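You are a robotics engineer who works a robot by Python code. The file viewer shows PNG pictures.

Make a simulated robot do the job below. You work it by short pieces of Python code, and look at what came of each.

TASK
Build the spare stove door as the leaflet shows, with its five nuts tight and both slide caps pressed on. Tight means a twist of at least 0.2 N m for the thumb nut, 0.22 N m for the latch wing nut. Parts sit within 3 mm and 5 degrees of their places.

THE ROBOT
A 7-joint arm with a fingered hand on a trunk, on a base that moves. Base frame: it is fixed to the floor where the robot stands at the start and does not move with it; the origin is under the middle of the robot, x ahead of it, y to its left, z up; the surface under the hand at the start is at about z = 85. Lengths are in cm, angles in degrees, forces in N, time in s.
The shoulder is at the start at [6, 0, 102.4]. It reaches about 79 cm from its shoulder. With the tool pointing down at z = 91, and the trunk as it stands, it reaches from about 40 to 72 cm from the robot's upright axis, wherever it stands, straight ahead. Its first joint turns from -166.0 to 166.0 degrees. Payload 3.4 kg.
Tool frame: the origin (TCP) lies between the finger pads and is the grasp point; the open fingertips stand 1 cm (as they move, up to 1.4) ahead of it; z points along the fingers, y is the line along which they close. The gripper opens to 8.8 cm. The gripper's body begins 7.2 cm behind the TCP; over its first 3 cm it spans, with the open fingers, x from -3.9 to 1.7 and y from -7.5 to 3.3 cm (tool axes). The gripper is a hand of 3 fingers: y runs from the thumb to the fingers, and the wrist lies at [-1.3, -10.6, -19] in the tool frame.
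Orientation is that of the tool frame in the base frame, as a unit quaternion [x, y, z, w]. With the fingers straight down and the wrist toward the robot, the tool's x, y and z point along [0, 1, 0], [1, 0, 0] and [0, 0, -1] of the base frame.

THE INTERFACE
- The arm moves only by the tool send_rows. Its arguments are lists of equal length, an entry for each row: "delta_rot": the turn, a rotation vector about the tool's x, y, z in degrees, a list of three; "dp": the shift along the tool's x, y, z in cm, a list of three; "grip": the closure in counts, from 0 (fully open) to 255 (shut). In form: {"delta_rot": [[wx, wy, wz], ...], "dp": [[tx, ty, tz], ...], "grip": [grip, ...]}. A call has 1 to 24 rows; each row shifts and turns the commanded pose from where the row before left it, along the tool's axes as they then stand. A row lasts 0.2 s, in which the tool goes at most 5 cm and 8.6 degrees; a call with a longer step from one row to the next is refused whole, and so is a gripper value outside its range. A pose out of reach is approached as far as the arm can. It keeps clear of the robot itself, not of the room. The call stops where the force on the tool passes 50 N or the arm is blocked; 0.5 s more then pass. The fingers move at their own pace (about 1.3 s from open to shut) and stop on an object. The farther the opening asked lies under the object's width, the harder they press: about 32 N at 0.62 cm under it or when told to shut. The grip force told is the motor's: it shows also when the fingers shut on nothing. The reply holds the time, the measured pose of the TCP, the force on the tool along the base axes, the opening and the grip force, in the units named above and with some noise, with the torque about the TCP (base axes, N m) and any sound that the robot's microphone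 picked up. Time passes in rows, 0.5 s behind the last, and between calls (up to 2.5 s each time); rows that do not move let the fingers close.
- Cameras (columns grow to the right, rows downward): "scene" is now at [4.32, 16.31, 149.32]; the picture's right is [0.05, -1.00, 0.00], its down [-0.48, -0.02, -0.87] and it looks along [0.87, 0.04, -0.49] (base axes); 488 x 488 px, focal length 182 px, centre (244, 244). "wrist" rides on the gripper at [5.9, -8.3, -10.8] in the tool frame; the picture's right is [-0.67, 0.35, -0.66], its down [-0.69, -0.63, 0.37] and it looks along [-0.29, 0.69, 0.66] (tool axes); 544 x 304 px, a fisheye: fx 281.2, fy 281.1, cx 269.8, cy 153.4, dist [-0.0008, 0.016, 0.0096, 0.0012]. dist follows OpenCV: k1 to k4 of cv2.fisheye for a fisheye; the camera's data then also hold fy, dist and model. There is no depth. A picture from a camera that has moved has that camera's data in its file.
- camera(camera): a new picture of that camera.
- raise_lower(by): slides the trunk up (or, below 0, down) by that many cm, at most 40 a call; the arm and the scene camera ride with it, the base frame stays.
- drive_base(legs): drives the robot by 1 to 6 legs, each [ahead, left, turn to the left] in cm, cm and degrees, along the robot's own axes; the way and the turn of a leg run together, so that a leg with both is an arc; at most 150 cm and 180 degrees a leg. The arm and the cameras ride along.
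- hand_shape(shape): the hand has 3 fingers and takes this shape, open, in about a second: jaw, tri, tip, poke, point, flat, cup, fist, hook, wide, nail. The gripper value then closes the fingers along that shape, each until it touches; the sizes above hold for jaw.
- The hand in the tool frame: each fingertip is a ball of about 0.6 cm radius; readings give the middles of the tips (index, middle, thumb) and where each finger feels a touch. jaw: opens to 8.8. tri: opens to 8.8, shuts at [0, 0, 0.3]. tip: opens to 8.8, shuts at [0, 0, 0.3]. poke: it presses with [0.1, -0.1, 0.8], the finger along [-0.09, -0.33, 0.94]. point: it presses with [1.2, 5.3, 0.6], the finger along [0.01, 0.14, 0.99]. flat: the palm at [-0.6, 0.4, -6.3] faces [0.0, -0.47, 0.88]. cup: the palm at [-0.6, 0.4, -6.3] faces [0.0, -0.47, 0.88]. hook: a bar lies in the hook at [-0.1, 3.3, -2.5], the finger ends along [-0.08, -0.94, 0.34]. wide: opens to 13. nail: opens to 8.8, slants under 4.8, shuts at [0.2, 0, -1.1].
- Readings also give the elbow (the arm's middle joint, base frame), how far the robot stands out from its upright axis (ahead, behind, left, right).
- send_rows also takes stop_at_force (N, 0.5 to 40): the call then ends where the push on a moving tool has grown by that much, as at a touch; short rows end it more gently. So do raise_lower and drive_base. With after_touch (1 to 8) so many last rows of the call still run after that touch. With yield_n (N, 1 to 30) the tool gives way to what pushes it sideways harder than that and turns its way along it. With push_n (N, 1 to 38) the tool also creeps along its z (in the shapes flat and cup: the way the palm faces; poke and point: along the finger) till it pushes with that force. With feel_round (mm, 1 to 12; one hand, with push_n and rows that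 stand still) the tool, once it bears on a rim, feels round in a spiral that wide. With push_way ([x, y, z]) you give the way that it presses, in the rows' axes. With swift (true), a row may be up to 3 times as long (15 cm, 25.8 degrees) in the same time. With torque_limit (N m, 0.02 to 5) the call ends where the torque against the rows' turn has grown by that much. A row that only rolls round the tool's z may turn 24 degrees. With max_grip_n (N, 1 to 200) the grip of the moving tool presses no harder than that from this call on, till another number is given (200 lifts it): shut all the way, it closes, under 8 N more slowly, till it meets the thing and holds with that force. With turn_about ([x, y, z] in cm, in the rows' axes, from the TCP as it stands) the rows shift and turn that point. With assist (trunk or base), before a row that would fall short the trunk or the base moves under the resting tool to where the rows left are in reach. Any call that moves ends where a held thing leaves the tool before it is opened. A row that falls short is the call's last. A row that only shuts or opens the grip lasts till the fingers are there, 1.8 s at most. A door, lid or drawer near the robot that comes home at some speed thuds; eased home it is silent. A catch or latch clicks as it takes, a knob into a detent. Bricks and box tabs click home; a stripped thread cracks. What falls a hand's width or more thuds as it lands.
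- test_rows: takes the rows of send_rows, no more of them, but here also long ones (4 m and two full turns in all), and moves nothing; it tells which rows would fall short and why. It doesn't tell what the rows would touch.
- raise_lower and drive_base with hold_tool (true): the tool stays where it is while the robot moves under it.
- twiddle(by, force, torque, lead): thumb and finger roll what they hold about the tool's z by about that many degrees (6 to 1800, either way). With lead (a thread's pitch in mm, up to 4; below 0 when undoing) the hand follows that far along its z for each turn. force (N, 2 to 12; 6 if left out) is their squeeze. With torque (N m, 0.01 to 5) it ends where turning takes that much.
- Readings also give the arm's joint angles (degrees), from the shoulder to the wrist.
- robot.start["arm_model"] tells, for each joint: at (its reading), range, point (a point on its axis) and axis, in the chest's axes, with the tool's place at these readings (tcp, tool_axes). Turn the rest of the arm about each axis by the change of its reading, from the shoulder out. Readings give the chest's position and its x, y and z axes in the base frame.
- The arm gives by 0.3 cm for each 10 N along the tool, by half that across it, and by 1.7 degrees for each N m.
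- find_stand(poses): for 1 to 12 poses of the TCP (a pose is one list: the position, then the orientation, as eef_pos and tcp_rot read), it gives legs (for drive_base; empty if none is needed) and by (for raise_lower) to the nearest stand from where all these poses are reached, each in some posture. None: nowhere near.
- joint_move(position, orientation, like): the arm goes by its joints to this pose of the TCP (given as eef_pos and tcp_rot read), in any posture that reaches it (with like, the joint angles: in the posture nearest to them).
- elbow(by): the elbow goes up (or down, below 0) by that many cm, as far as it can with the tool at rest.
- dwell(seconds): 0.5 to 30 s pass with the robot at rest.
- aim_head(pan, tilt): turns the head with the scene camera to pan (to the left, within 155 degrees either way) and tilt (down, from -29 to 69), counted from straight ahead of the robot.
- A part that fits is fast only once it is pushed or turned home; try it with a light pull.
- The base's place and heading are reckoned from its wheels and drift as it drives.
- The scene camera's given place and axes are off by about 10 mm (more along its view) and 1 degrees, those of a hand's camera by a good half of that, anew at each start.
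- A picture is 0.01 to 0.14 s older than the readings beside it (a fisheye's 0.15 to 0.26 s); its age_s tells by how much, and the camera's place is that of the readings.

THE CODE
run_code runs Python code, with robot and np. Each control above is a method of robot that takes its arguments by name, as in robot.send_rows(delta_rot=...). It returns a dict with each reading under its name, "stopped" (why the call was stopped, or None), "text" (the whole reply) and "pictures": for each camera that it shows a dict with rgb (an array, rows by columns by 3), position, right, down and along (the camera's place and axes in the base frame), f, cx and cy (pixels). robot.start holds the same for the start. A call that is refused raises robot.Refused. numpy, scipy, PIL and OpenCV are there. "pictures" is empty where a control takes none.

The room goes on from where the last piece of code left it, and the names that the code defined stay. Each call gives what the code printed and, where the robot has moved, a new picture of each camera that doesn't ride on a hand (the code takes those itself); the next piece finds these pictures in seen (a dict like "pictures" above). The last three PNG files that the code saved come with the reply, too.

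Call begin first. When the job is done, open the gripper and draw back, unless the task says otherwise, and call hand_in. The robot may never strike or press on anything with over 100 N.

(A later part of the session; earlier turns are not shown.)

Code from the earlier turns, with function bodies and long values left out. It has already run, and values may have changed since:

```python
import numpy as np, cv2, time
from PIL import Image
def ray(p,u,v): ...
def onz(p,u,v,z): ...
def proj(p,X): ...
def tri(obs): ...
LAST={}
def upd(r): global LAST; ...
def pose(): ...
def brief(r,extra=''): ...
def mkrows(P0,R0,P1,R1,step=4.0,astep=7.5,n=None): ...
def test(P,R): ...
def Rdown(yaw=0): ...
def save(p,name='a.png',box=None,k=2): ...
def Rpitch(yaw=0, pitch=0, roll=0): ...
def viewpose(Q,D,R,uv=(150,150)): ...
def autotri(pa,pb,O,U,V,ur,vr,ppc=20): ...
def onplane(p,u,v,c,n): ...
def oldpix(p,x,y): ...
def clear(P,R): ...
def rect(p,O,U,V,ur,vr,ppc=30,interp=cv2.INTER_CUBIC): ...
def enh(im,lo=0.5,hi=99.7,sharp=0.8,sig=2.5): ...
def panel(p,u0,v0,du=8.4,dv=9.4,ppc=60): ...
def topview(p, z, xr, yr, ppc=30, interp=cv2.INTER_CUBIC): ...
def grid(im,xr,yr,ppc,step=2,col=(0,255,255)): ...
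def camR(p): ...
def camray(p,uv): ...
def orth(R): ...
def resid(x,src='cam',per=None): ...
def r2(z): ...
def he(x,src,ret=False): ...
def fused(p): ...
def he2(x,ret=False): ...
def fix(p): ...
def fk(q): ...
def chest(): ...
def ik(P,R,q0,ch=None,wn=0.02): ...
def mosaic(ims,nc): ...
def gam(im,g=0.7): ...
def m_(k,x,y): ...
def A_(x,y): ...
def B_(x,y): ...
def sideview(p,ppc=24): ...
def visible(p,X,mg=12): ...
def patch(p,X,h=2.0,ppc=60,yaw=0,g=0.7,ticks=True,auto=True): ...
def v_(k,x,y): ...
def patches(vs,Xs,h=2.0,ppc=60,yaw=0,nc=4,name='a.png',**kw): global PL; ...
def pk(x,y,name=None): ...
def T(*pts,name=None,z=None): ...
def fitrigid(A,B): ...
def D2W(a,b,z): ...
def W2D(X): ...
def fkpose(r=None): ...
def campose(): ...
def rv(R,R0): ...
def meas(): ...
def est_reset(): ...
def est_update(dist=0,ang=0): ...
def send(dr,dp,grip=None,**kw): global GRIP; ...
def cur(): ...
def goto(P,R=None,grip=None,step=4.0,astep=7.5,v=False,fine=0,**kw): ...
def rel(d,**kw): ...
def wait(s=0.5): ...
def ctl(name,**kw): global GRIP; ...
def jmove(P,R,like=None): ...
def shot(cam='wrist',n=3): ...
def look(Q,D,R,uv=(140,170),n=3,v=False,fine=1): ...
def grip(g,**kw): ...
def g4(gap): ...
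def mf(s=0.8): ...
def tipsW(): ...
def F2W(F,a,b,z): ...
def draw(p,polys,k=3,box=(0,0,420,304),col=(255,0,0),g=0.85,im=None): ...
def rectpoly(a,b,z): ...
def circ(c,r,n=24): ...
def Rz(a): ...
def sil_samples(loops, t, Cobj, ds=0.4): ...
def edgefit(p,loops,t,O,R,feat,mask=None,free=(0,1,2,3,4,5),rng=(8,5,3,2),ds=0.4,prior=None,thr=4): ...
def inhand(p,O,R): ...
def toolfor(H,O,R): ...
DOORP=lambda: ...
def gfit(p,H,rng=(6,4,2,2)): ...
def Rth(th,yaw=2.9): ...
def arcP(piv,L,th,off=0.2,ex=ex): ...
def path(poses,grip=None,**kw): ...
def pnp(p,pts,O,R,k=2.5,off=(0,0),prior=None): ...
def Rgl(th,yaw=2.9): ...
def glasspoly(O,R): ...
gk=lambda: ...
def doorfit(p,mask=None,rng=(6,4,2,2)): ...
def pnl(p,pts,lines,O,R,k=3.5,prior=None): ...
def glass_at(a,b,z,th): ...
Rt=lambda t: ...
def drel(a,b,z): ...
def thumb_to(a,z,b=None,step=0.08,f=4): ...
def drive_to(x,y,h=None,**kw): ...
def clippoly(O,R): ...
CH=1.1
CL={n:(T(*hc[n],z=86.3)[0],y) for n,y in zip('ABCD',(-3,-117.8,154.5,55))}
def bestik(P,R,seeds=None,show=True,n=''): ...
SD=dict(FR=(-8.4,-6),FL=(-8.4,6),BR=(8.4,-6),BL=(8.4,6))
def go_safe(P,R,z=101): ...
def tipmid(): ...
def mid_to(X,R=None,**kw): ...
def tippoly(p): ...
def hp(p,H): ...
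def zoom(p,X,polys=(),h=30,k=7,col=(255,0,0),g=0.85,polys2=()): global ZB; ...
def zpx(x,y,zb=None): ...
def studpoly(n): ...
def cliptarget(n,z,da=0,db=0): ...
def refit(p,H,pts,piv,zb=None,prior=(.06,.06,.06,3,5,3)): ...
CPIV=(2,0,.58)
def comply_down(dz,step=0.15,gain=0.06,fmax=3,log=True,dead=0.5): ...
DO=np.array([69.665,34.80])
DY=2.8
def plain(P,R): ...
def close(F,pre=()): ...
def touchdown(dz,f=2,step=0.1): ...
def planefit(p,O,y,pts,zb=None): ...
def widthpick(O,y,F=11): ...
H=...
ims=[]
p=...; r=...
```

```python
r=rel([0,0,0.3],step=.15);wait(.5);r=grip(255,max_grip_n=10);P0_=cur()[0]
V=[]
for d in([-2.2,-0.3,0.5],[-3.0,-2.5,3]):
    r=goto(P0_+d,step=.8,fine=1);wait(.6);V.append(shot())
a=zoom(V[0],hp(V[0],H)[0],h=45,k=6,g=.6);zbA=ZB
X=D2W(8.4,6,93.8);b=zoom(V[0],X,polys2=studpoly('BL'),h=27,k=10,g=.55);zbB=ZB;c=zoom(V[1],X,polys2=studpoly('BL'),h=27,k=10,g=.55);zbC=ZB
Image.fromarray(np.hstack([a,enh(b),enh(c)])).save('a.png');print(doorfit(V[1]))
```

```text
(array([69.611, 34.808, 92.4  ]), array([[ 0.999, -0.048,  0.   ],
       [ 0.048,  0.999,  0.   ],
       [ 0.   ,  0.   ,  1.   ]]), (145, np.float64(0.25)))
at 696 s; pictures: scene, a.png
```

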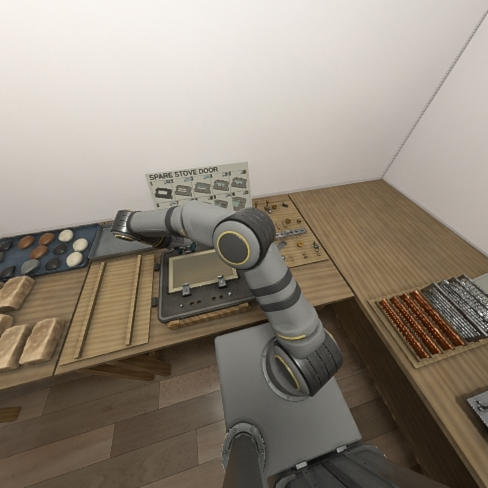

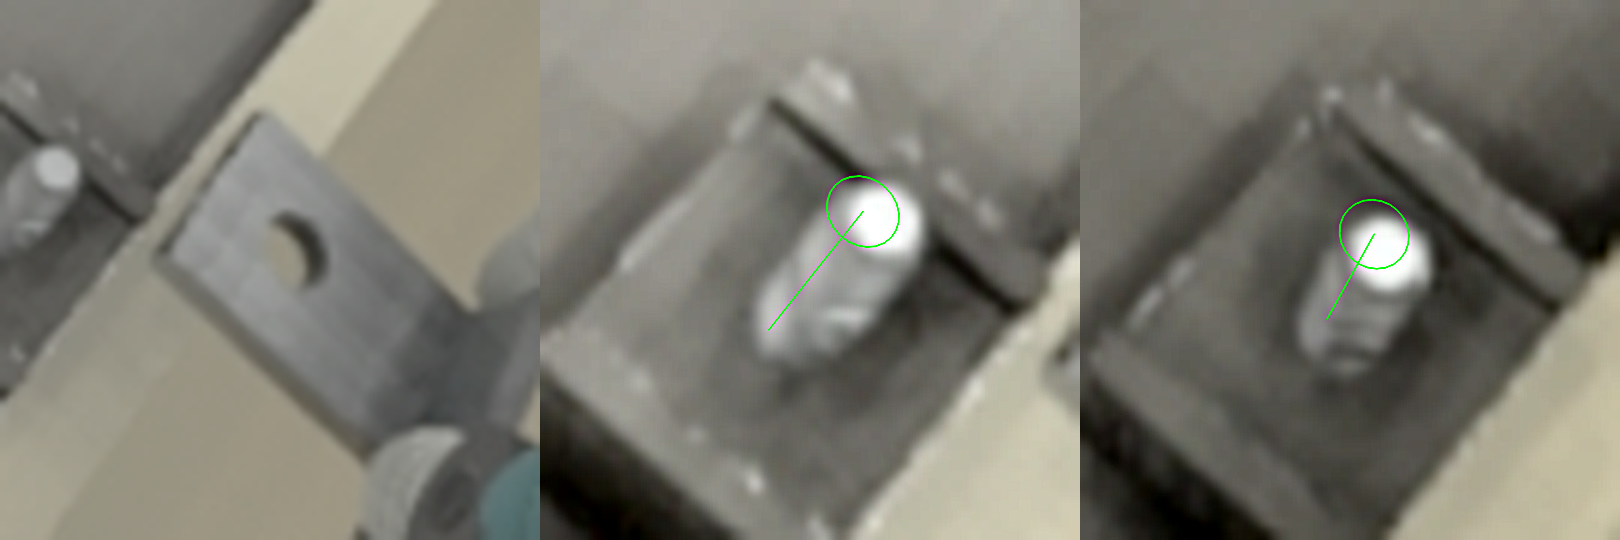

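```python
s1=W2D(onz(V[0],*zpx(886-540,216,zbB),94.73));s2=W2D(onz(V[1],*zpx(1389-1080,254,zbC),94.73));print(s1,s2)
DO=DO+drel(*((s1+s2)[:2]/2-SD['BL']),0)[:2];print(DO)
H=refit(V[0],H,[((-1,1,0),(260,112)),((-1,-1,0),(160,252)),((0,0,0),(297,250)),((1.8,1,0),(470,316))],CPIV,zb=zbA,prior=(.06,.06,.06,2,10,3))
P,R=toolfor(H,*cliptarget('BL',96.2));print(test(P,R)[:100],rv(R,Rdown(-87)))
r=goto(P,R,step=.6,astep=1.5)
r=goto(*toolfor(H,*cliptarget('BL',95.3)),step=.4,fine=1);wait(.5);p=shot();print(LAST['joint angles']);ims=[zoom(p,hp(p,H)[0],clippoly(*hp(p,H)),polys2=studpoly('BL'),h=45,k=6,g=.65)]
f=comply_down(0.75,fmax=1.2,step=.19);p=shot()
Image.fromarray(np.hstack(ims+[zoom(p,hp(p,H)[0],h=45,k=6,g=.6),zoom(p,hp(p,H)[0],clippoly(*hp(p,H)),polys2=studpoly('BL'),h=45,k=6)])).save('a.png')
```

```text
[ 8.28  5.92 94.73] [ 8.25  6.04 94.73]
[69.531 34.773]
refit [ 0.07  0.1   0.09 -4.22  6.23 -0.47] res [ 1.  -0.  -0.3 -0.1 -0.8  0.8 -0.2 -0.6]
every row is in reach
fingertips at the last pose, as now bent (base frame): [[75.6, 39.6, 96.6], [7 [-1.752 -1.351  2.325]
[-28.6, 57.4, 30.5, 52.5, -51.6, 105.6, 141.0]
[75.55 41.   96.11] [ 0.24 -0.09 -0.42]
[75.55 41.   95.92] [ 0.28 -0.01 -0.35]
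[75.56 41.01 95.74] [ 0.15  0.12 -0.13]
[75.55 41.01 95.54] [-0.16  0.13  0.37]
at 706 s; pictures: scene, a.png
```

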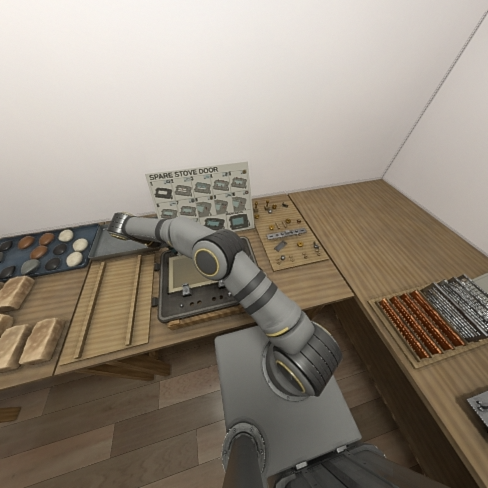

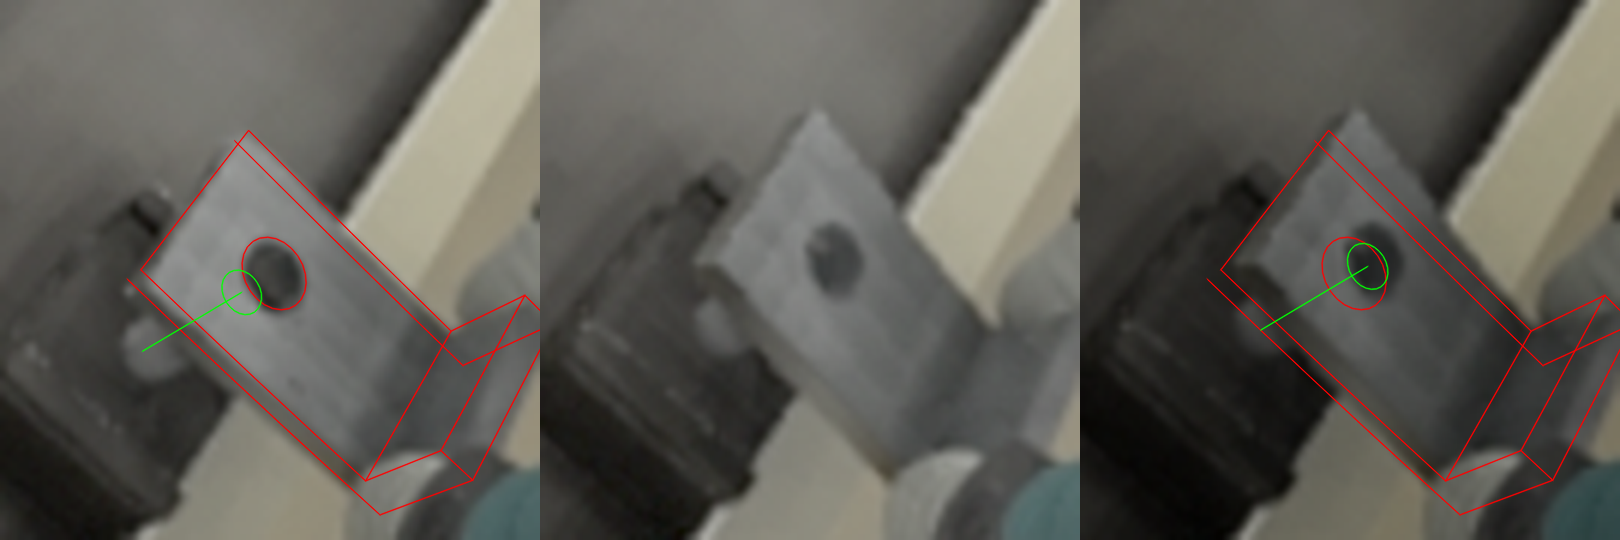

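```python
def shotf(n=12):
    p=shot(n=1);acc=p['rgb'].astype(np.float32)
    for i in range(n-1): acc+=robot.camera(camera='wrist')['pictures']['wrist']['rgb']
    p['f32']=acc/n;p['rgb']=np.round(acc/n).astype(np.uint8);return p
def zoomf(p,uv,h=16,k=18):
    global ZB
    u,v=np.round(uv).astype(int);ZB=(u-h,v-h,k);a=p['f32'][v-h:v+h,u-h:u+h].mean(2);a=cv2.resize(a,None,fx=k,fy=k,interpolation=cv2.INTER_CUBIC)
    lo,hi=np.percentile(a,[.5,99.5]);return np.repeat(np.clip((a-lo)/(hi-lo)*255,0,255).astype(np.uint8)[...,None],3,2)
p=shotf(16);im=zoomf(p,proj(p,D2W(8.4,6,94.73)));box=(ZB[0],ZB[1],ZB[0]+32,ZB[1]+32)
Image.fromarray(np.hstack([im,draw(p,studpoly('BL'),k=18,box=box,col=(0,255,0),im=im.copy())])).save('a.png');print(LAST['fingertips'],LAST['touch'],H[0])
```

```text
[[0.0, 1.12, 0.35], [-0.74, -0.18, -4.89], [0.02, -1.49, 0.32]] [[-0.03, 0.86, 0.38], None, [-0.06, -1.08, 0.33]] [ 2.07  -0.024  0.85 ]
at 706 s; pictures: a.png
```

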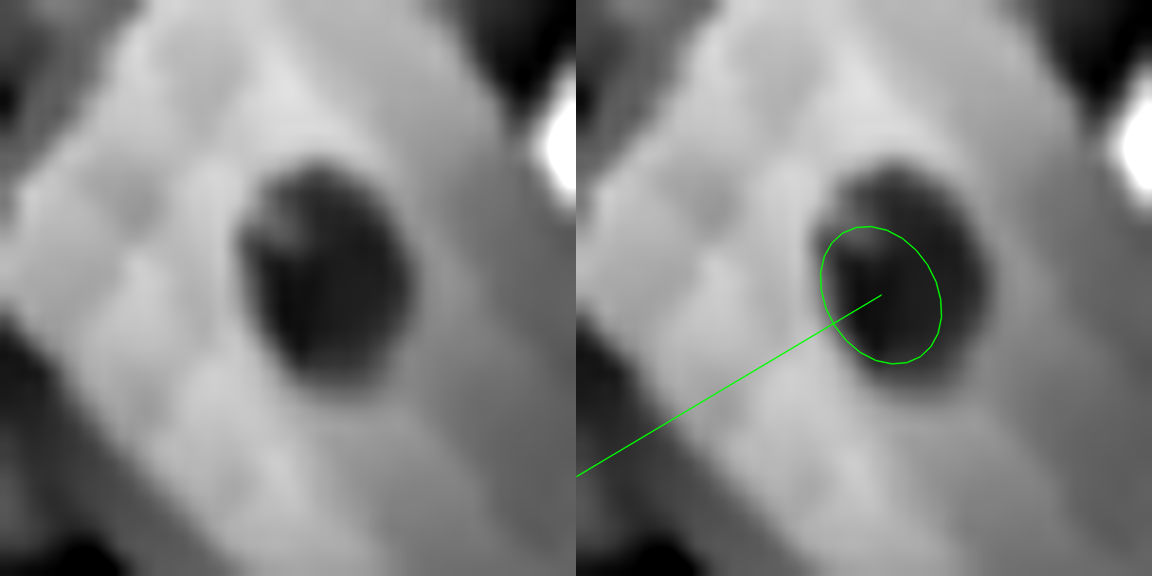

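```python
def zoomf2(p,X,polys=(),polys2=(),h=45,k=9):
    im=zoomf(p,proj(p,X),h,k);box=(ZB[0],ZB[1],ZB[0]+2*h,ZB[1]+2*h)
    return draw(p,polys2,k=k,box=box,col=(0,255,0),im=draw(p,polys,k=k,box=box,im=im))
zoom(p,hp(p,H)[0],h=45,k=6)
H2=refit(p,H,[((-1,1,0),(278,105)),((-1,-1,0),(165,260)),((0,0,0),(295,260)),((1.8,1,0),(453,332))],CPIV,prior=(.04,.04,.04,2,15,3))
O,R=hp(p,H2);print(W2D(O),W2D(O+R@[0,0,-.3]),rv(Rz(DY+180).T@R,np.eye(3)),'pinch',W2D(O+R@CPIV),'tipmid',W2D(p['P']+p['R']@tipmid()))
p['f32']=np.minimum(p['f32'],120)
Image.fromarray(np.hstack([zoomf2(p,O),zoomf2(p,O,clippoly(O,R)+[O+circ([0,0,-.3],.35)@R.T],studpoly('BL')+[circ(D2W(8.4,6,92.8),.3),np.array([D2W(8.4+a,6+b,z) for a,b,z in rectpoly(1.1,1.35,93.05)])])])).save('a.png')
```

```text
refit [ 0.06 -0.05  0.01  2.06  9.96  0.6 ] res [ 0.1  0.8  0.2 -0.7 -0.4  0.4 -0.1 -0.9]
[ 8.43  6.08 94.92] [ 8.48  6.07 94.62] [ 2.218 10.045  0.521] pinch [ 6.36  6.07 95.14] tipmid [ 6.34  6.11 95.01]
at 706 s; pictures: a.png
```

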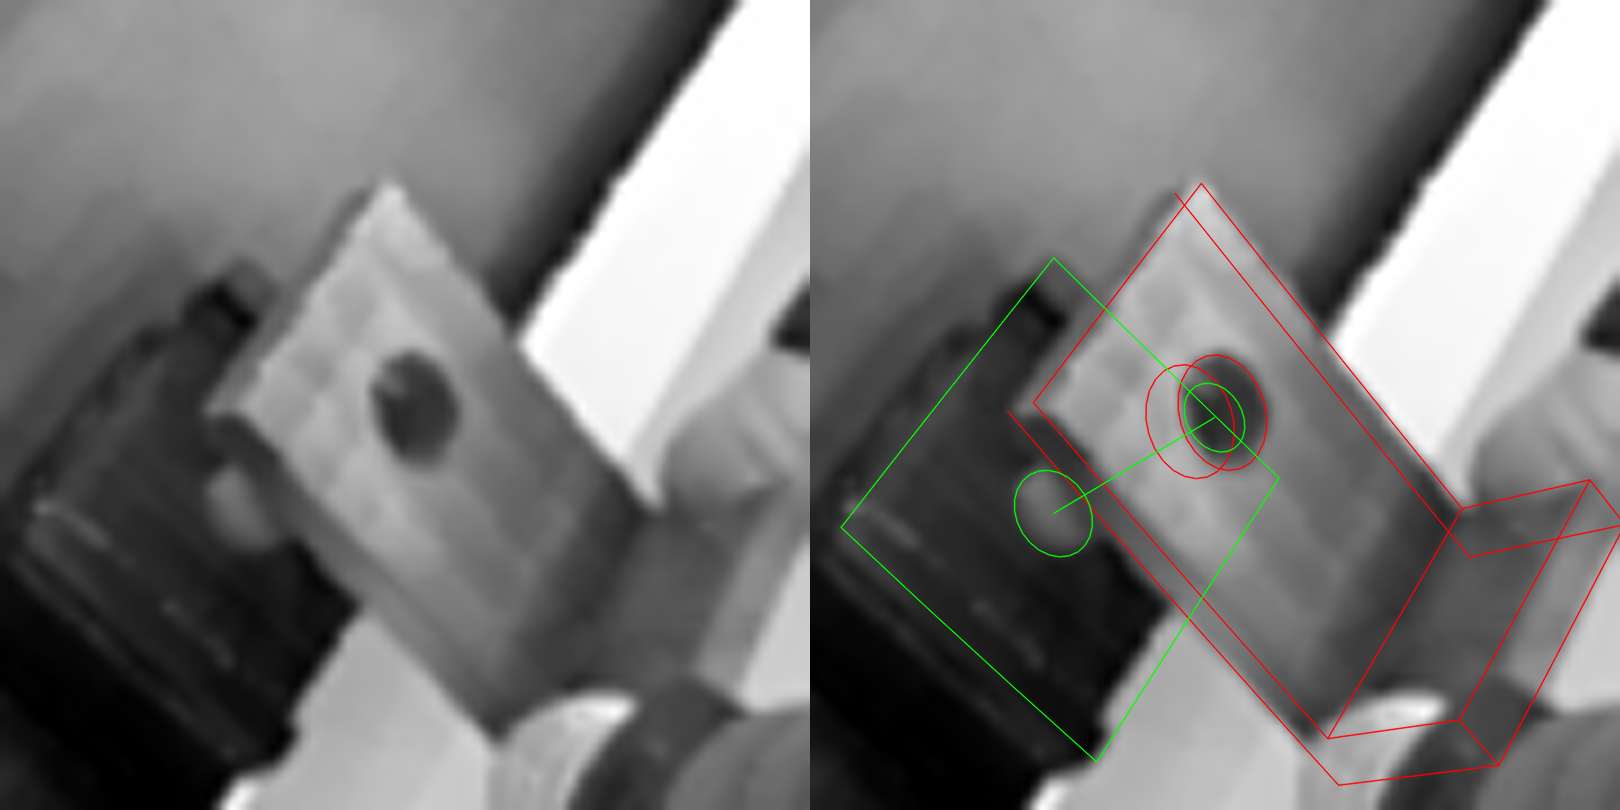

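```python
r=grip(255,max_grip_n=2.5);r=rel(drel(-0.08,-0.07,0.32),step=.1);wait(1.0)
def wiggle(rad=0.07,n=8,turns=1,dz=0):
    P0_,R0_=cur();ts=np.linspace(0,2*np.pi*turns,int(n*turns)+1)
    return path([(P0_+[rad*np.cos(t),rad*np.sin(t),dz*t/ts[-1]],R0_) for t in ts]+[(P0_+[0,0,dz],R0_)])
r=wiggle(0.08,8,2);wait(.6);p=shotf(6);ims=[zoomf2(p,D2W(8.4,6,94.7),k=6,polys2=studpoly('BL'))]
r=wiggle(0.06,8,2,-0.45);print(mf());p=shotf(6);ims.append(zoomf2(p,D2W(8.4,6,94.7),k=6,polys2=studpoly('BL')));ims.append(zoomf2(p,D2W(8.4,6,94.7),k=6))
Image.fromarray(np.hstack(ims)).save('a.png')
```

```text
[-0.13 -0.05 -0.24]
at 718 s; pictures: scene, a.png
```

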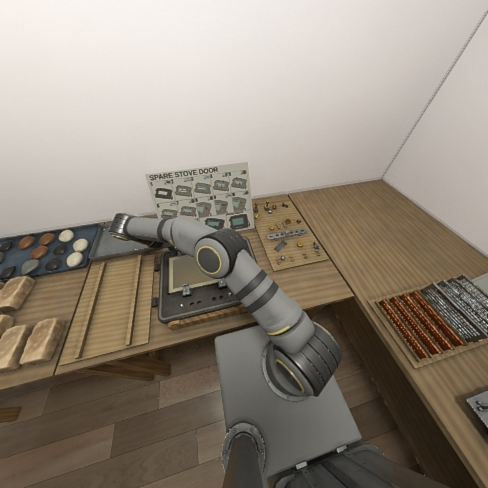

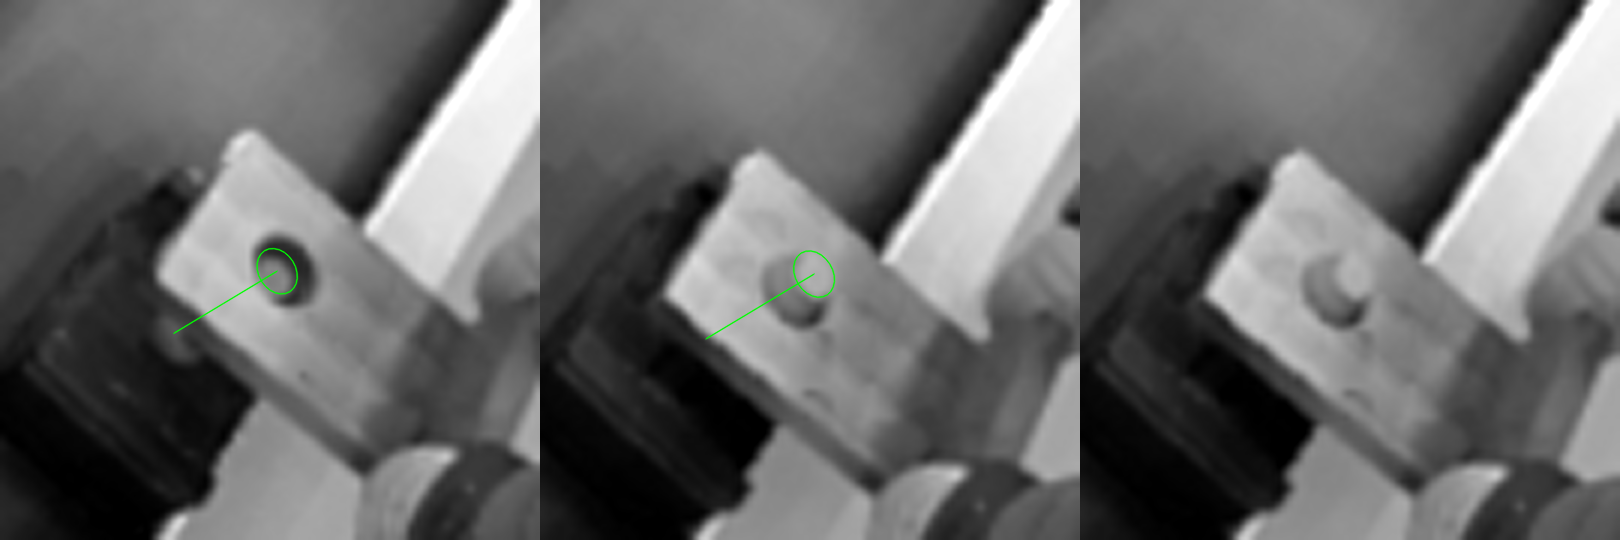

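```python
r=wiggle(0.04,8,2,-0.8);print(mf(),cur()[0]);f=comply_down(cur()[0][2]-93.85,fmax=1.0,step=.14)
r=grip(170);wait(.5);r=rel([0,0,3.5],step=1);wait(.5);pb=shot()
X,R=cliptarget('BL',93.08)
Image.fromarray(np.hstack([zoom(pb,X,h=45,k=5,g=.65),zoom(pb,X,clippoly(X,R),polys2=studpoly('BL'),h=45,k=5)])).save('a.png')
```

```text
[0.17 0.49 0.16] [75.496 40.939 94.429]
[75.5  40.94 94.43] [ 0.08 -0.15 -0.21]
[75.5  40.95 94.29] [-0.41 -0.05 -0.05]
[75.51 40.95 94.15] [-1.34  0.33  0.73]
[75.43 40.96 94.15] [-0.64 -0.24  0.42]
[75.4  40.96 94.02] [ 0.24 -0.19  0.57]
[75.4  40.95 93.88] [-0.26  0.01  3.08]
at 731 s; pictures: scene, a.png
```

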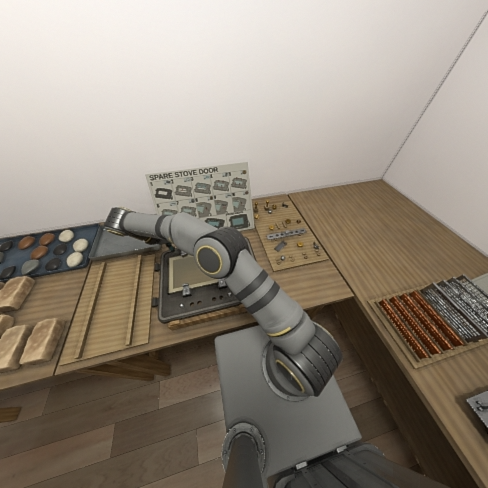

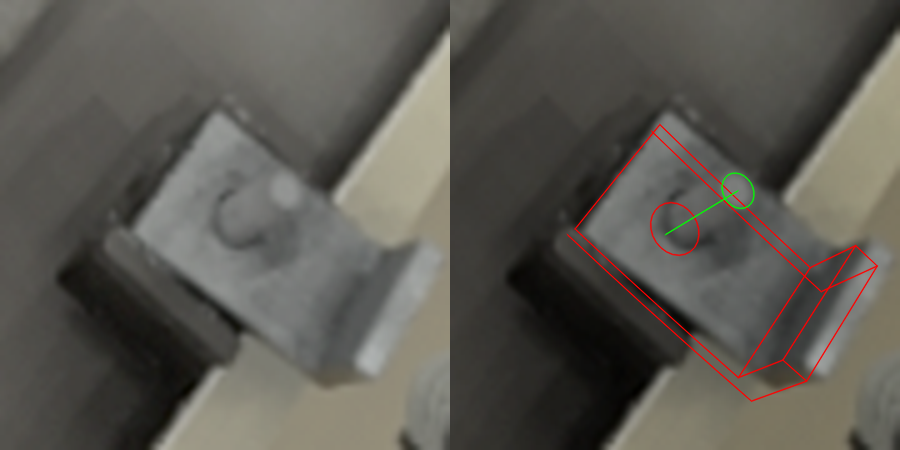

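```python
r=goto(cur()[0]+[-2,-3,3]);r=plain(D2W(2,-3,104),Rdown(0))
V=[look(D2W(8,6,93),19,Rpitch(0,0),(130,170)),look(D2W(8,6,93),19,Rpitch(-25,25),(130,170)),look(D2W(8,6,93),18,Rpitch(50,0),(110,190))]
X,R=cliptarget('BL',93.08)
Image.fromarray(mosaic([zoom(p,X,h=40,k=6,g=.65) for p in V]+[zoom(p,X,clippoly(X,R),polys2=studpoly('BL'),h=40,k=6,g=.65) for p in V],3)).save('a.png')
```

```text
jm eef_pos=[71.68, 31.87, 104.01] tcp_rot=[0.708, 0.706, 0.0, 0.001] ft_force=[0.1, 0.5, -0.4] torque=[0.01, 0.01, -0.05] finger_gap=2.83 finger_force=0.2   
[-15.2, -3.6, 14.9, 120.5, -33.0, 35.4, 55.9]
at 745 s; pictures: scene, a.png
```

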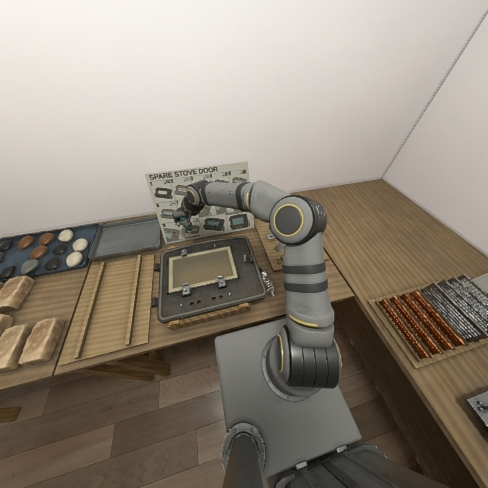

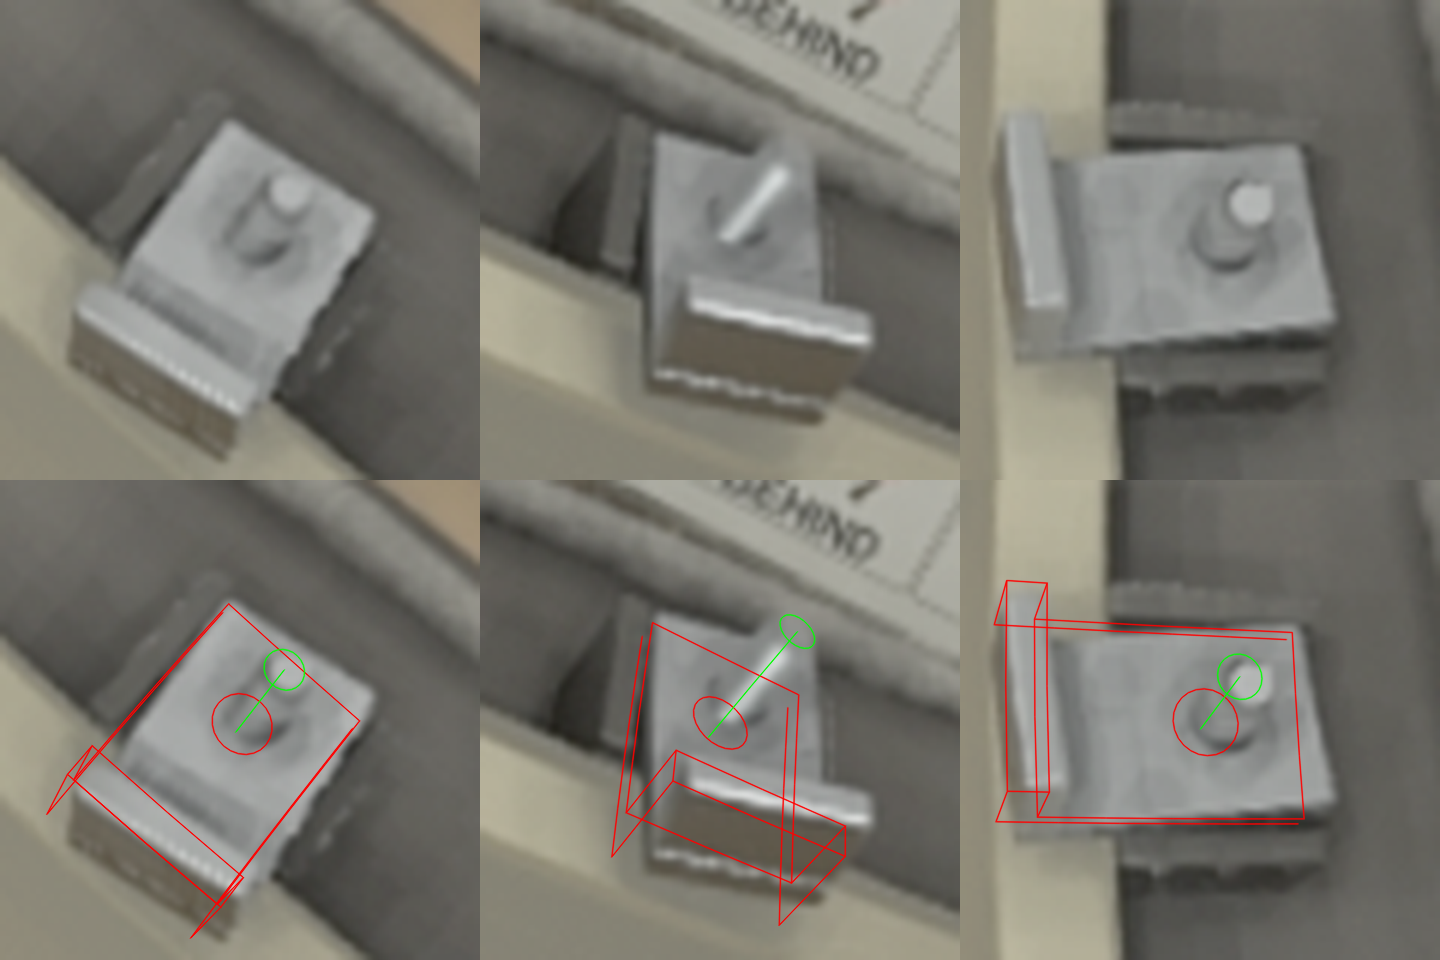

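```python
r=grip(150);Rn=Rdown(DY+80)
r=goto(D2W(6.4,6,100),Rn);t=np.array(LAST['fingertips'][2]);print(t)
r=goto(D2W(6.4,3.75,95.5)-Rn@t,step=1.5,fine=1);r=goto(D2W(6.4,3.75,93.75)-Rn@t,step=.4,stop_at_force=2);wait(.5);pa=shot()
for b in(4.15,4.25,4.35,4.45):
    r=goto(D2W(6.4,b,93.75)-Rn@t,step=.04,stop_at_force=2);f=mf(.5);print(b,f,LAST.get('touch'))
    if f[1]<-1: break
pb=shot();r=rel(drel(0,-.4,0),step=.2);r=rel([0,0,4],step=1.5)
V=[look(D2W(8,6,93),18,Rpitch(50,0),(110,190)),look(D2W(8,6,93),19,Rpitch(-25,25),(130,170))]
Image.fromarray(mosaic([zoom(p,X,h=40,k=5,g=.65) for p in V]+[zoom(p,X,clippoly(X,R),polys2=studpoly('BL'),h=40,k=5,g=.65) for p in V],4)).save('a.png')
```

```text
[ 0.02 -2.46  0.32]
4.15 [-0.14 -0.25 -0.38] None
4.25 [ 0.08 -0.27  0.05] None
4.35 [ 0.3  -0.38 -0.06] None
4.45 [ 0.04  0.02 -0.01] None
at 769 s; pictures: scene, a.png
```

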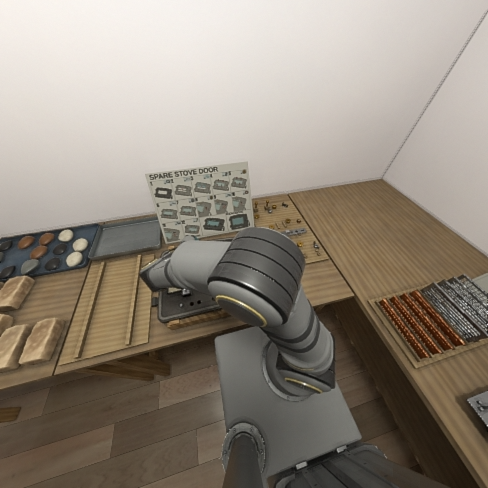

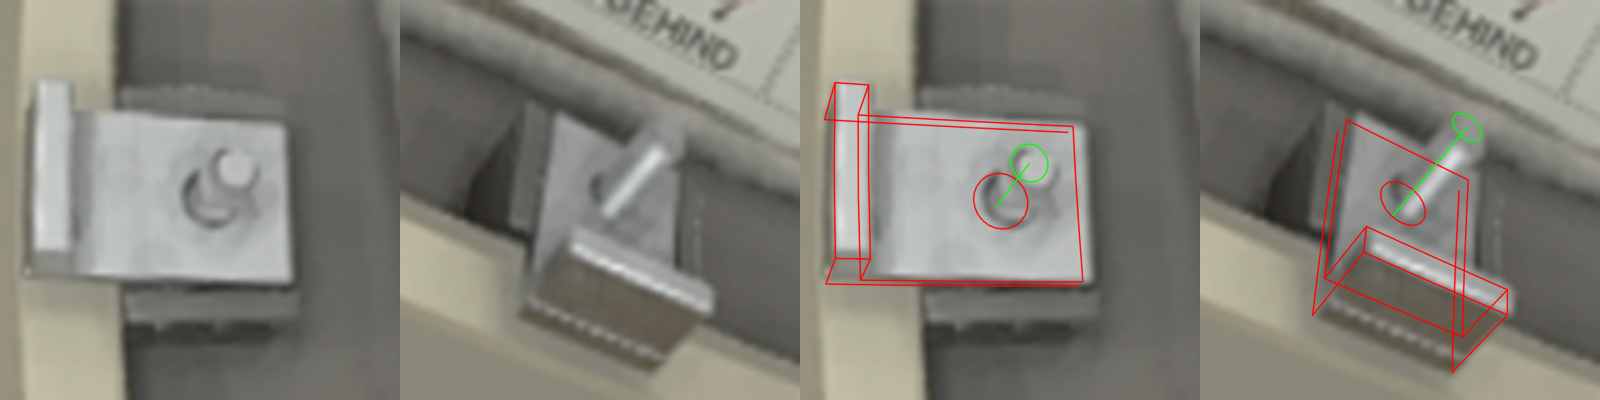

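```python
r=goto(cur()[0]+[0,-4,5]);r=plain([82,0,103],Rdown(-10))
r=ctl('hand_shape',shape='poke');print(r['fingertips'])
O,y=CL['D'];Rp=Rpitch(-20,32);tp=np.array(LAST['fingertips'][0])
Pd=O+[0,0,.6]-Rp@tp;bestik(Pd,Rp);print(test(Pd+[0,0,3],Rp)[:100])
r=goto(Pd+[-2,0.7,7],Rp);r=goto(Pd+[0,0,2.0],step=1.5,fine=1);wait(.5);p=shot();print(LAST['joint angles'],LAST['fingertips'])
Image.fromarray(zoom(p,O,clippoly(O,Rz(y))+[[p['P']+p['R']@tp]],h=70,k=4.5)).save('a.png')
```

```text
jm eef_pos=[81.98, -0.01, 103.14] tcp_rot=[0.766, 0.643, 0.0, -0.002] ft_force=[0.6, -0.2, 0.2] torque=[0.05, 0.01, -0.02] finger_gap=3.36 finger_force=0.0   
[18.0, 12.8, -5.0, 103.0, 15.0, 28.5, -20.8]
[[-0.05, 1.06, 0.43], [-0.64, -0.2, -3.72], [2.85, 3.46, -2.61]]
 [   6.   80.  -40.   52.  157.   18. -119.] err 0.0 0.0 elbow [ 61.  10. 110.] wrist [85. -6. 97.]
every row is in reach
fingertips at the last pose, as now bent (base frame): [[104.6, -11.3, 89.8], 
[32.7, 71.7, 19.1, 53.1, 14.2, -13.4, -32.1] [[-0.05, 1.06, 0.43], [-0.7, -0.28, -3.98], [2.81, 3.46, -2.48]]
at 781 s; pictures: scene, a.png
```

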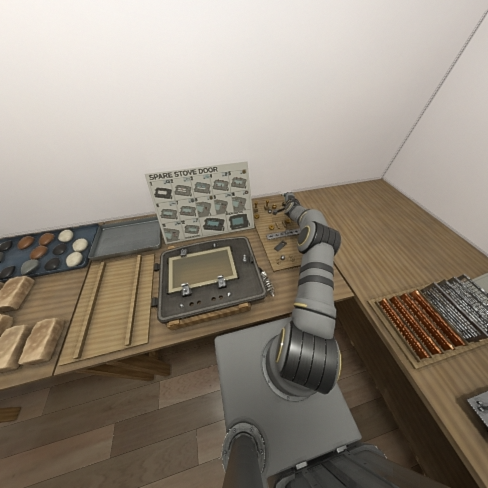

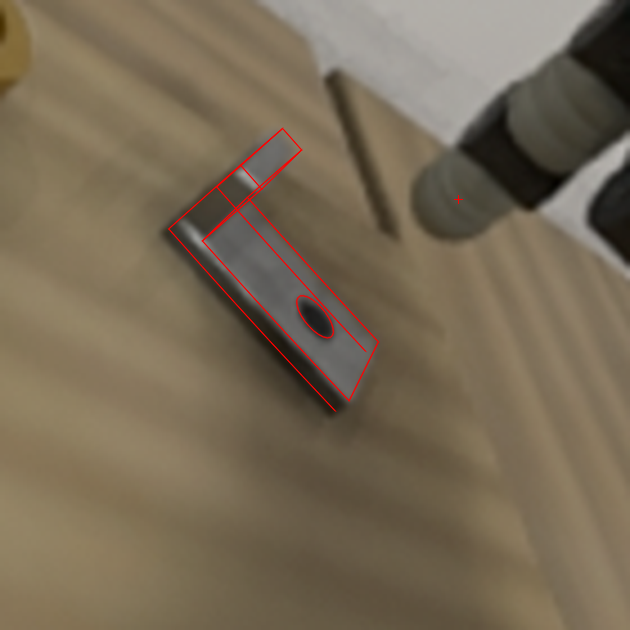

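```python
r=touchdown(2.4,f=2,step=.15);f=mf();print(f,LAST.get('touch'))
for i in range(4):
    if f[2]>1.5: break
    rel([0,0,-0.06]);f=mf(.5);print(f)
P0_=cur()[0];ims=[shot()]
r=rel([-2,0.6,0],step=.3,stop_at_force=6);print(mf());r=rel([-4.3,1.3,0],step=.3,stop_at_force=6);print(mf());ims.append(shot())
r=rel([0,0,4],step=1);Od=O+[-6.3,1.9,0]
r=ctl('hand_shape',shape='tip');r=grip(205)
r=plain(Od+[-2,1,9],Rdown(-20));r=mid_to(Od+[1.5,-.5,3.5],step=2,fine=1);wait(.5);pa=shot()
Image.fromarray(np.hstack([zoom(p,p['P'],h=60,k=4) for p in ims]+[zoom(pa,Od+[.6,0,0],h=48,k=5)])).save('a.png')
```

```text
goto eef_pos=[103.42, -10.79, 86.63] tcp_rot=[0.788, 0.549, 0.158, 0.229] ft_force=[0.2, -0.8, 2.2] torque=[0.03, -0.02, -0.01] finger_gap=0.01 finger_force=0.1 STOP: stopped in row 17: the force on the tool changed by as much as was asked; the commanded pose now lies on the row's line, as far along as the tool got touch: [[0.2, 0.57, 0.84], -, -] | joints allow a turn about the tool's z of: [50.0, -10.0] | stopped in row 17: the force on the tool changed by as much as was asked; the commanded pose now lies on the row's line, as far along as the tool got
[ 0.8  -0.66  3.84] [[0.28, 0.3, 0.79], None, None]
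[ 0.92 -0.98  5.03]
[ 0.89 -0.14  3.88]
jm eef_pos=[96.18, -8.45, 95.15] tcp_rot=[0.82, 0.572, 0.002, -0.002] ft_force=[0.1, -0.7, -0.5] torque=[0.0, 0.03, -0.01] finger_gap=1.65 finger_force=0.1   
[23.4, 55.9, -0.9, 50.2, 2.3, 37.0, -2.1]
goto eef_pos=[99.07, -9.61, 90.86] tcp_rot=[0.82, 0.572, 0.001, -0.001] ft_force=[-0.2, 0.5, 0.3] torque=[0.03, 0.0, -0.03] finger_gap=1.65 finger_force=0.1   out of reach, approached as far as the arm can: row 4 (row 4: the arm is stretched; short by 0.9 cm and 0.0 degrees) | joints allow a turn about the tool's z of: [10.0, 0.0]
at 800 s; pictures: scene, a.png
```

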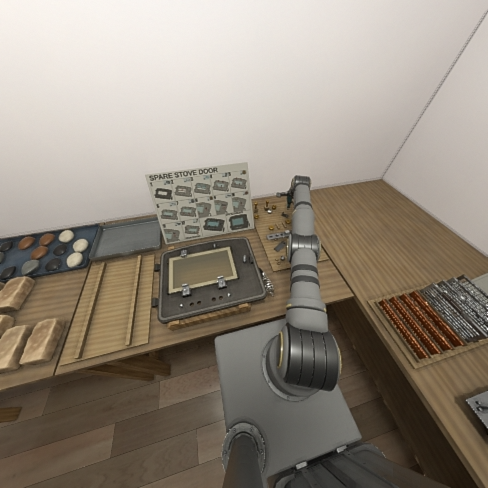

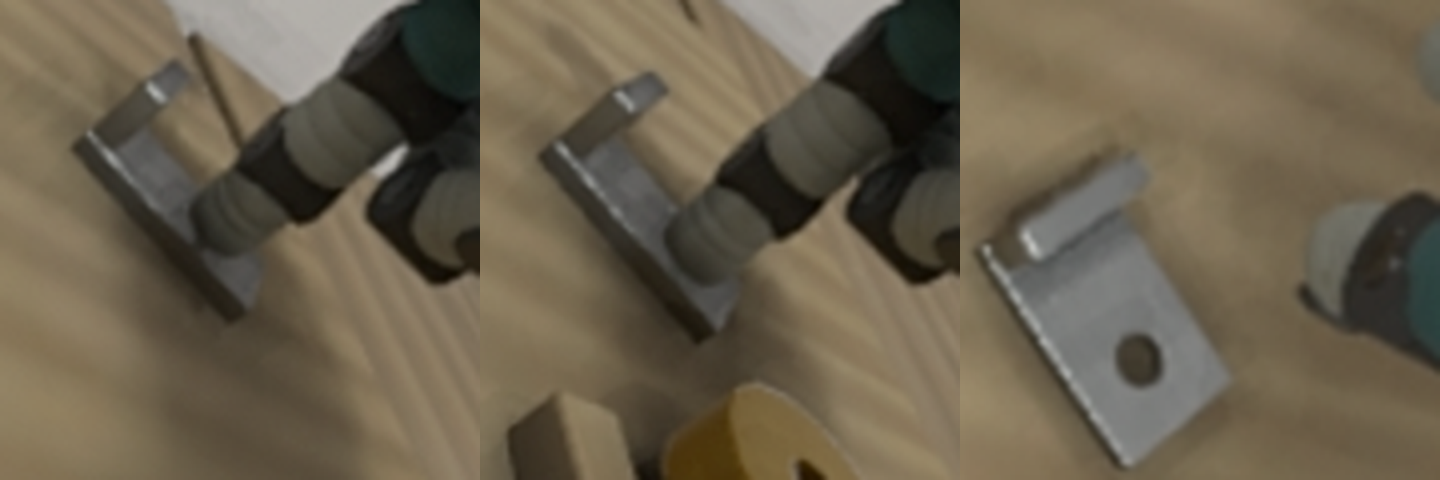

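```python
O,y=planefit(pa,Od,55,[((-1,1,0),(1130-960,464)),((-1,-1,0),(1234-960,379)),((0,0,0),(1139-960,360)),((1.8,1,CH),(1037-960,256)),((2.2,-1,CH),(1133-960,149))]);print(O,y)
r=rel([-1.5,1,0]);r=grip(165)
Xg=O+Rz(y)@[2,0,.58];Rg=Rpitch(y-90,0,0);bestik(Xg+[0,0,.3],Rg);bestik(Xg+[0,0,2],Rg);print(test(Xg+[0,0,2],Rg)[:100],test(Xg+[0,0,.3],Rg)[:100])
```

```text
planefit [-1.11  0.59 -4.73] [-0.7  0.1 -0.4 -0.8 -0.3 -1.  -0.   1.3  1.3  0.3]
[97.037 -8.779 86.3  ] 50.26741005531224
 [ 12.  72. -17.  38.  -2.  38.  31.] err 0.0 0.0 elbow [ 60.   8. 113.] wrist [ 89.  -1. 106.]
 [ 12.  70. -17.  38.  -2.  39.  30.] err 0.0 0.0 elbow [ 60.   8. 114.] wrist [ 89.  -1. 108.]
every row is in reach
fingertips at the last pose, as now bent (base frame): [[99.9, -8.6, 88.6], [9 every row is in reach
fingertips at the last pose, as now bent (base frame): [[99.8, -8.7, 86.9], [9
at 802 s; pictures: scene
```

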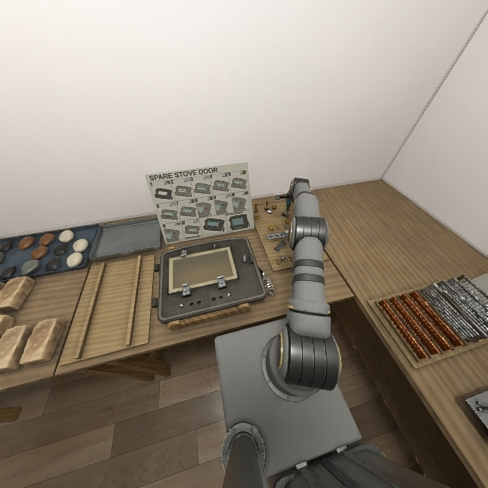

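```python
r=mid_to(Xg+[0,0,1.8],Rg,astep=4,step=1,fine=1);wait(.5);pa=shot()
Image.fromarray(np.hstack([zoom(pa,O+Rz(y)@[1,0,.3],h=50,k=6),zoom(pa,O+Rz(y)@[1,0,.3],clippoly(O,Rz(y))+tippoly(pa),h=50,k=6)])).save('a.png')
```

```text
at 805 s; pictures: scene, a.png
```

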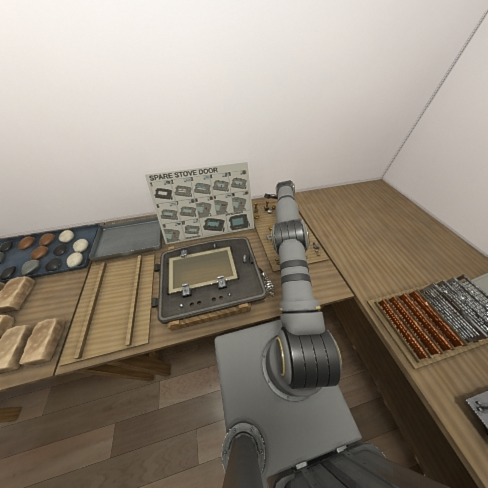

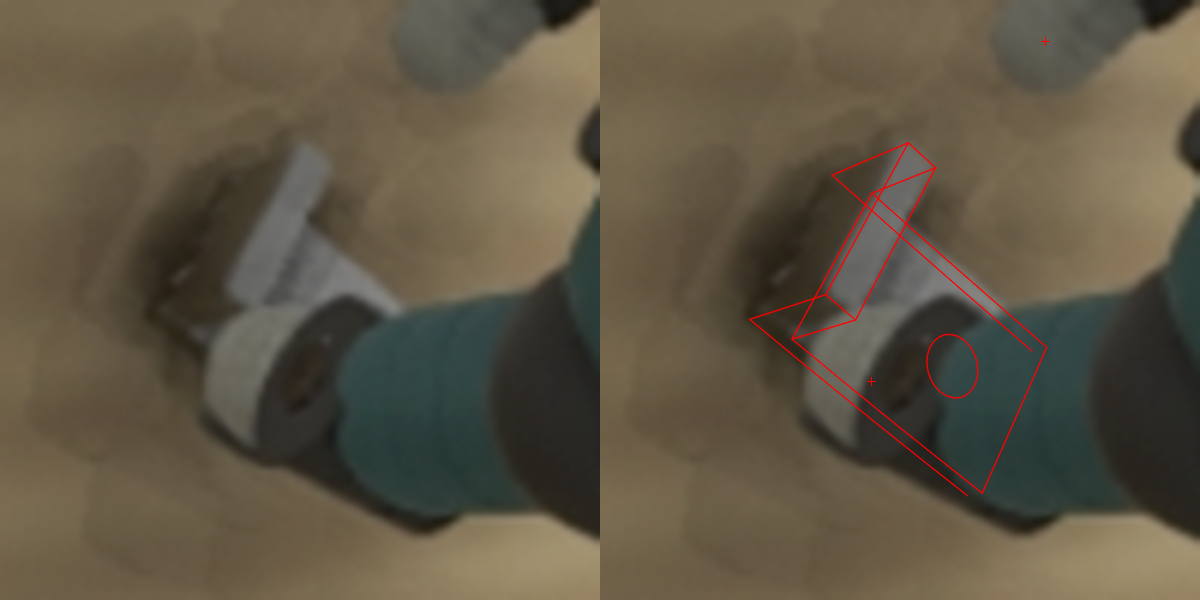

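```python
mid_to(Xg,step=0.4,stop_at_force=2.5);wait(.5);pb=shot();H=inhand(pb,O,Rz(y));close(11);rel([-.3,.2,2.5],step=0.6);r=rel([-5,2,4],step=2)
O=np.array([77.8,-3.9,86.3]);y=170
Ps,Rs=toolfor(H,O,Rz(y));r=go_safe(Ps+[0,0,7],Rs,z=94);print(LAST['elbow'],LAST['joint angles']);r=goto(Ps+[0,0,0.8],step=1.5)
r=touchdown(1.0,f=1.8,step=.1);print(cur()[0]-Ps);pb=shot()
r=grip(165);r=rel([0,0,9],step=2)
r=plain(O+[-2,0,11],Rdown(y+90))
r=mid_to(O+Rz(y)@[2,0,3],step=2,fine=1);wait(.5);pa=shot()
Image.fromarray(zoom(pa,O+Rz(y)@[1,0,.3],h=45,k=7,g=.7)).save('a.png')
```

```text
eef_pos=[98.35, -7.25, 87.14] tcp_rot=[0.906, 0.424, 0.003, 0.001] ft_force=[0.4, -0.1, -0.3] torque=[0.0, 0.02, 0.01] finger_gap=1.88 finger_force=11.0   mean force: [0.01, -0.18, 0.1] | touch: [[0.15, 1.2, 0.25], -, [-0.01, -0.75, 0.24]]
[46.81, -5.28, 122.49] [67.8, 52.2, 48.6, 77.0, -0.9, 74.8, -106.0]
[-0.071 -0.032 -0.204]
jm eef_pos=[75.79, -3.88, 97.4] tcp_rot=[0.996, -0.086, 0.002, 0.003] ft_force=[0.6, 0.1, -0.2] torque=[-0.01, 0.04, 0.0] finger_gap=3.07 finger_force=0.0   
[9.8, 24.1, -2.6, 98.6, -40.9, 64.2, 111.2]
at 828 s; pictures: scene, a.png
```

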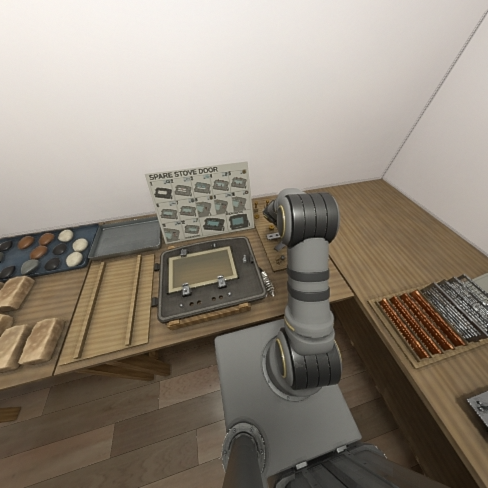

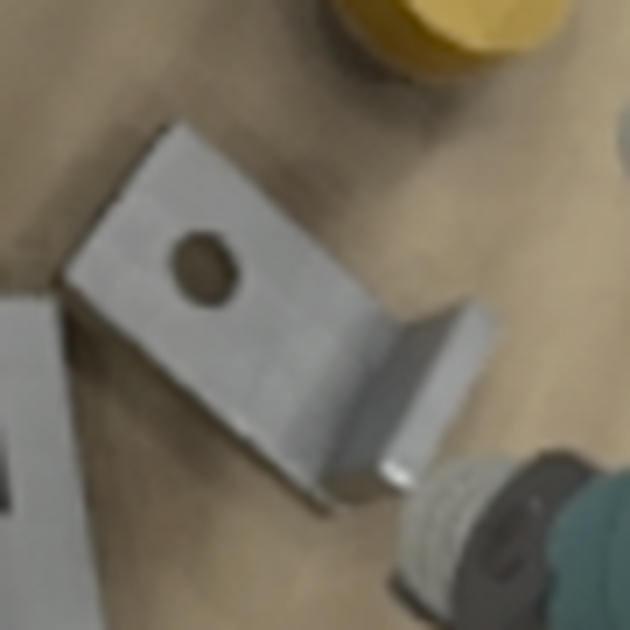

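```python
O,y=planefit(pa,O,y,[((-1,1,0),(181,119)),((-1,-1,0),(64,276)),((0,0,0),(205,268)),((1.8,1,CH),(470,298)),((1.8,-1,CH),(382,467))])
H,pb,pc=widthpick(O,y,12)
r=rel([0,0,12],step=2.5)
P,R=toolfor(H,*cliptarget('BR',101,-2.2,0));r=goto(P,R,step=3);print(LAST['joint angles'],LAST['elbow'])
r=goto(*toolfor(H,*cliptarget('BR',95.7,-2.2,0)),step=1.5,fine=2);wait(.7);p=shot();print(LAST['joint angles'],LAST['elbow'])
a=zoom(p,hp(p,H)[0]+drel(-.6,0,0),h=45,k=7,g=.6);zbA=ZB;b=zoom(p,D2W(8.4,-6,93.8),polys2=studpoly('BR'),h=30,k=10.5,g=.55);zbB=ZB
Image.fromarray(np.hstack([a,enh(b)])).save('a.png')
```

```text
planefit [ 0.02  0.22 -0.52] [ 0.2 -0.   0.1  0.3  0.5  0.6  0.3 -0.8 -1.2 -0.1]
 eef_pos=[75.79, -3.32, 87.16] tcp_rot=[0.996, -0.094, 0.001, -0.002] ft_force=[0.2, 0.8, 0.9] torque=[0.0, 0.04, 0.01] finger_gap=1.44 finger_force=12.6   mean force: [-0.01, 0.24, -0.22] | touch: [[-0.08, 0.93, 0.2], -, [0.03, -1.1, 0.21]]
[-21.8, 28.3, 13.9, 84.2, -35.9, 92.0, 131.7] [48.82, 20.44, 129.07]
[-22.5, 32.4, 12.7, 88.3, -36.6, 85.2, 136.0] [49.9, 21.44, 127.93]
at 847 s; pictures: scene, a.png
```

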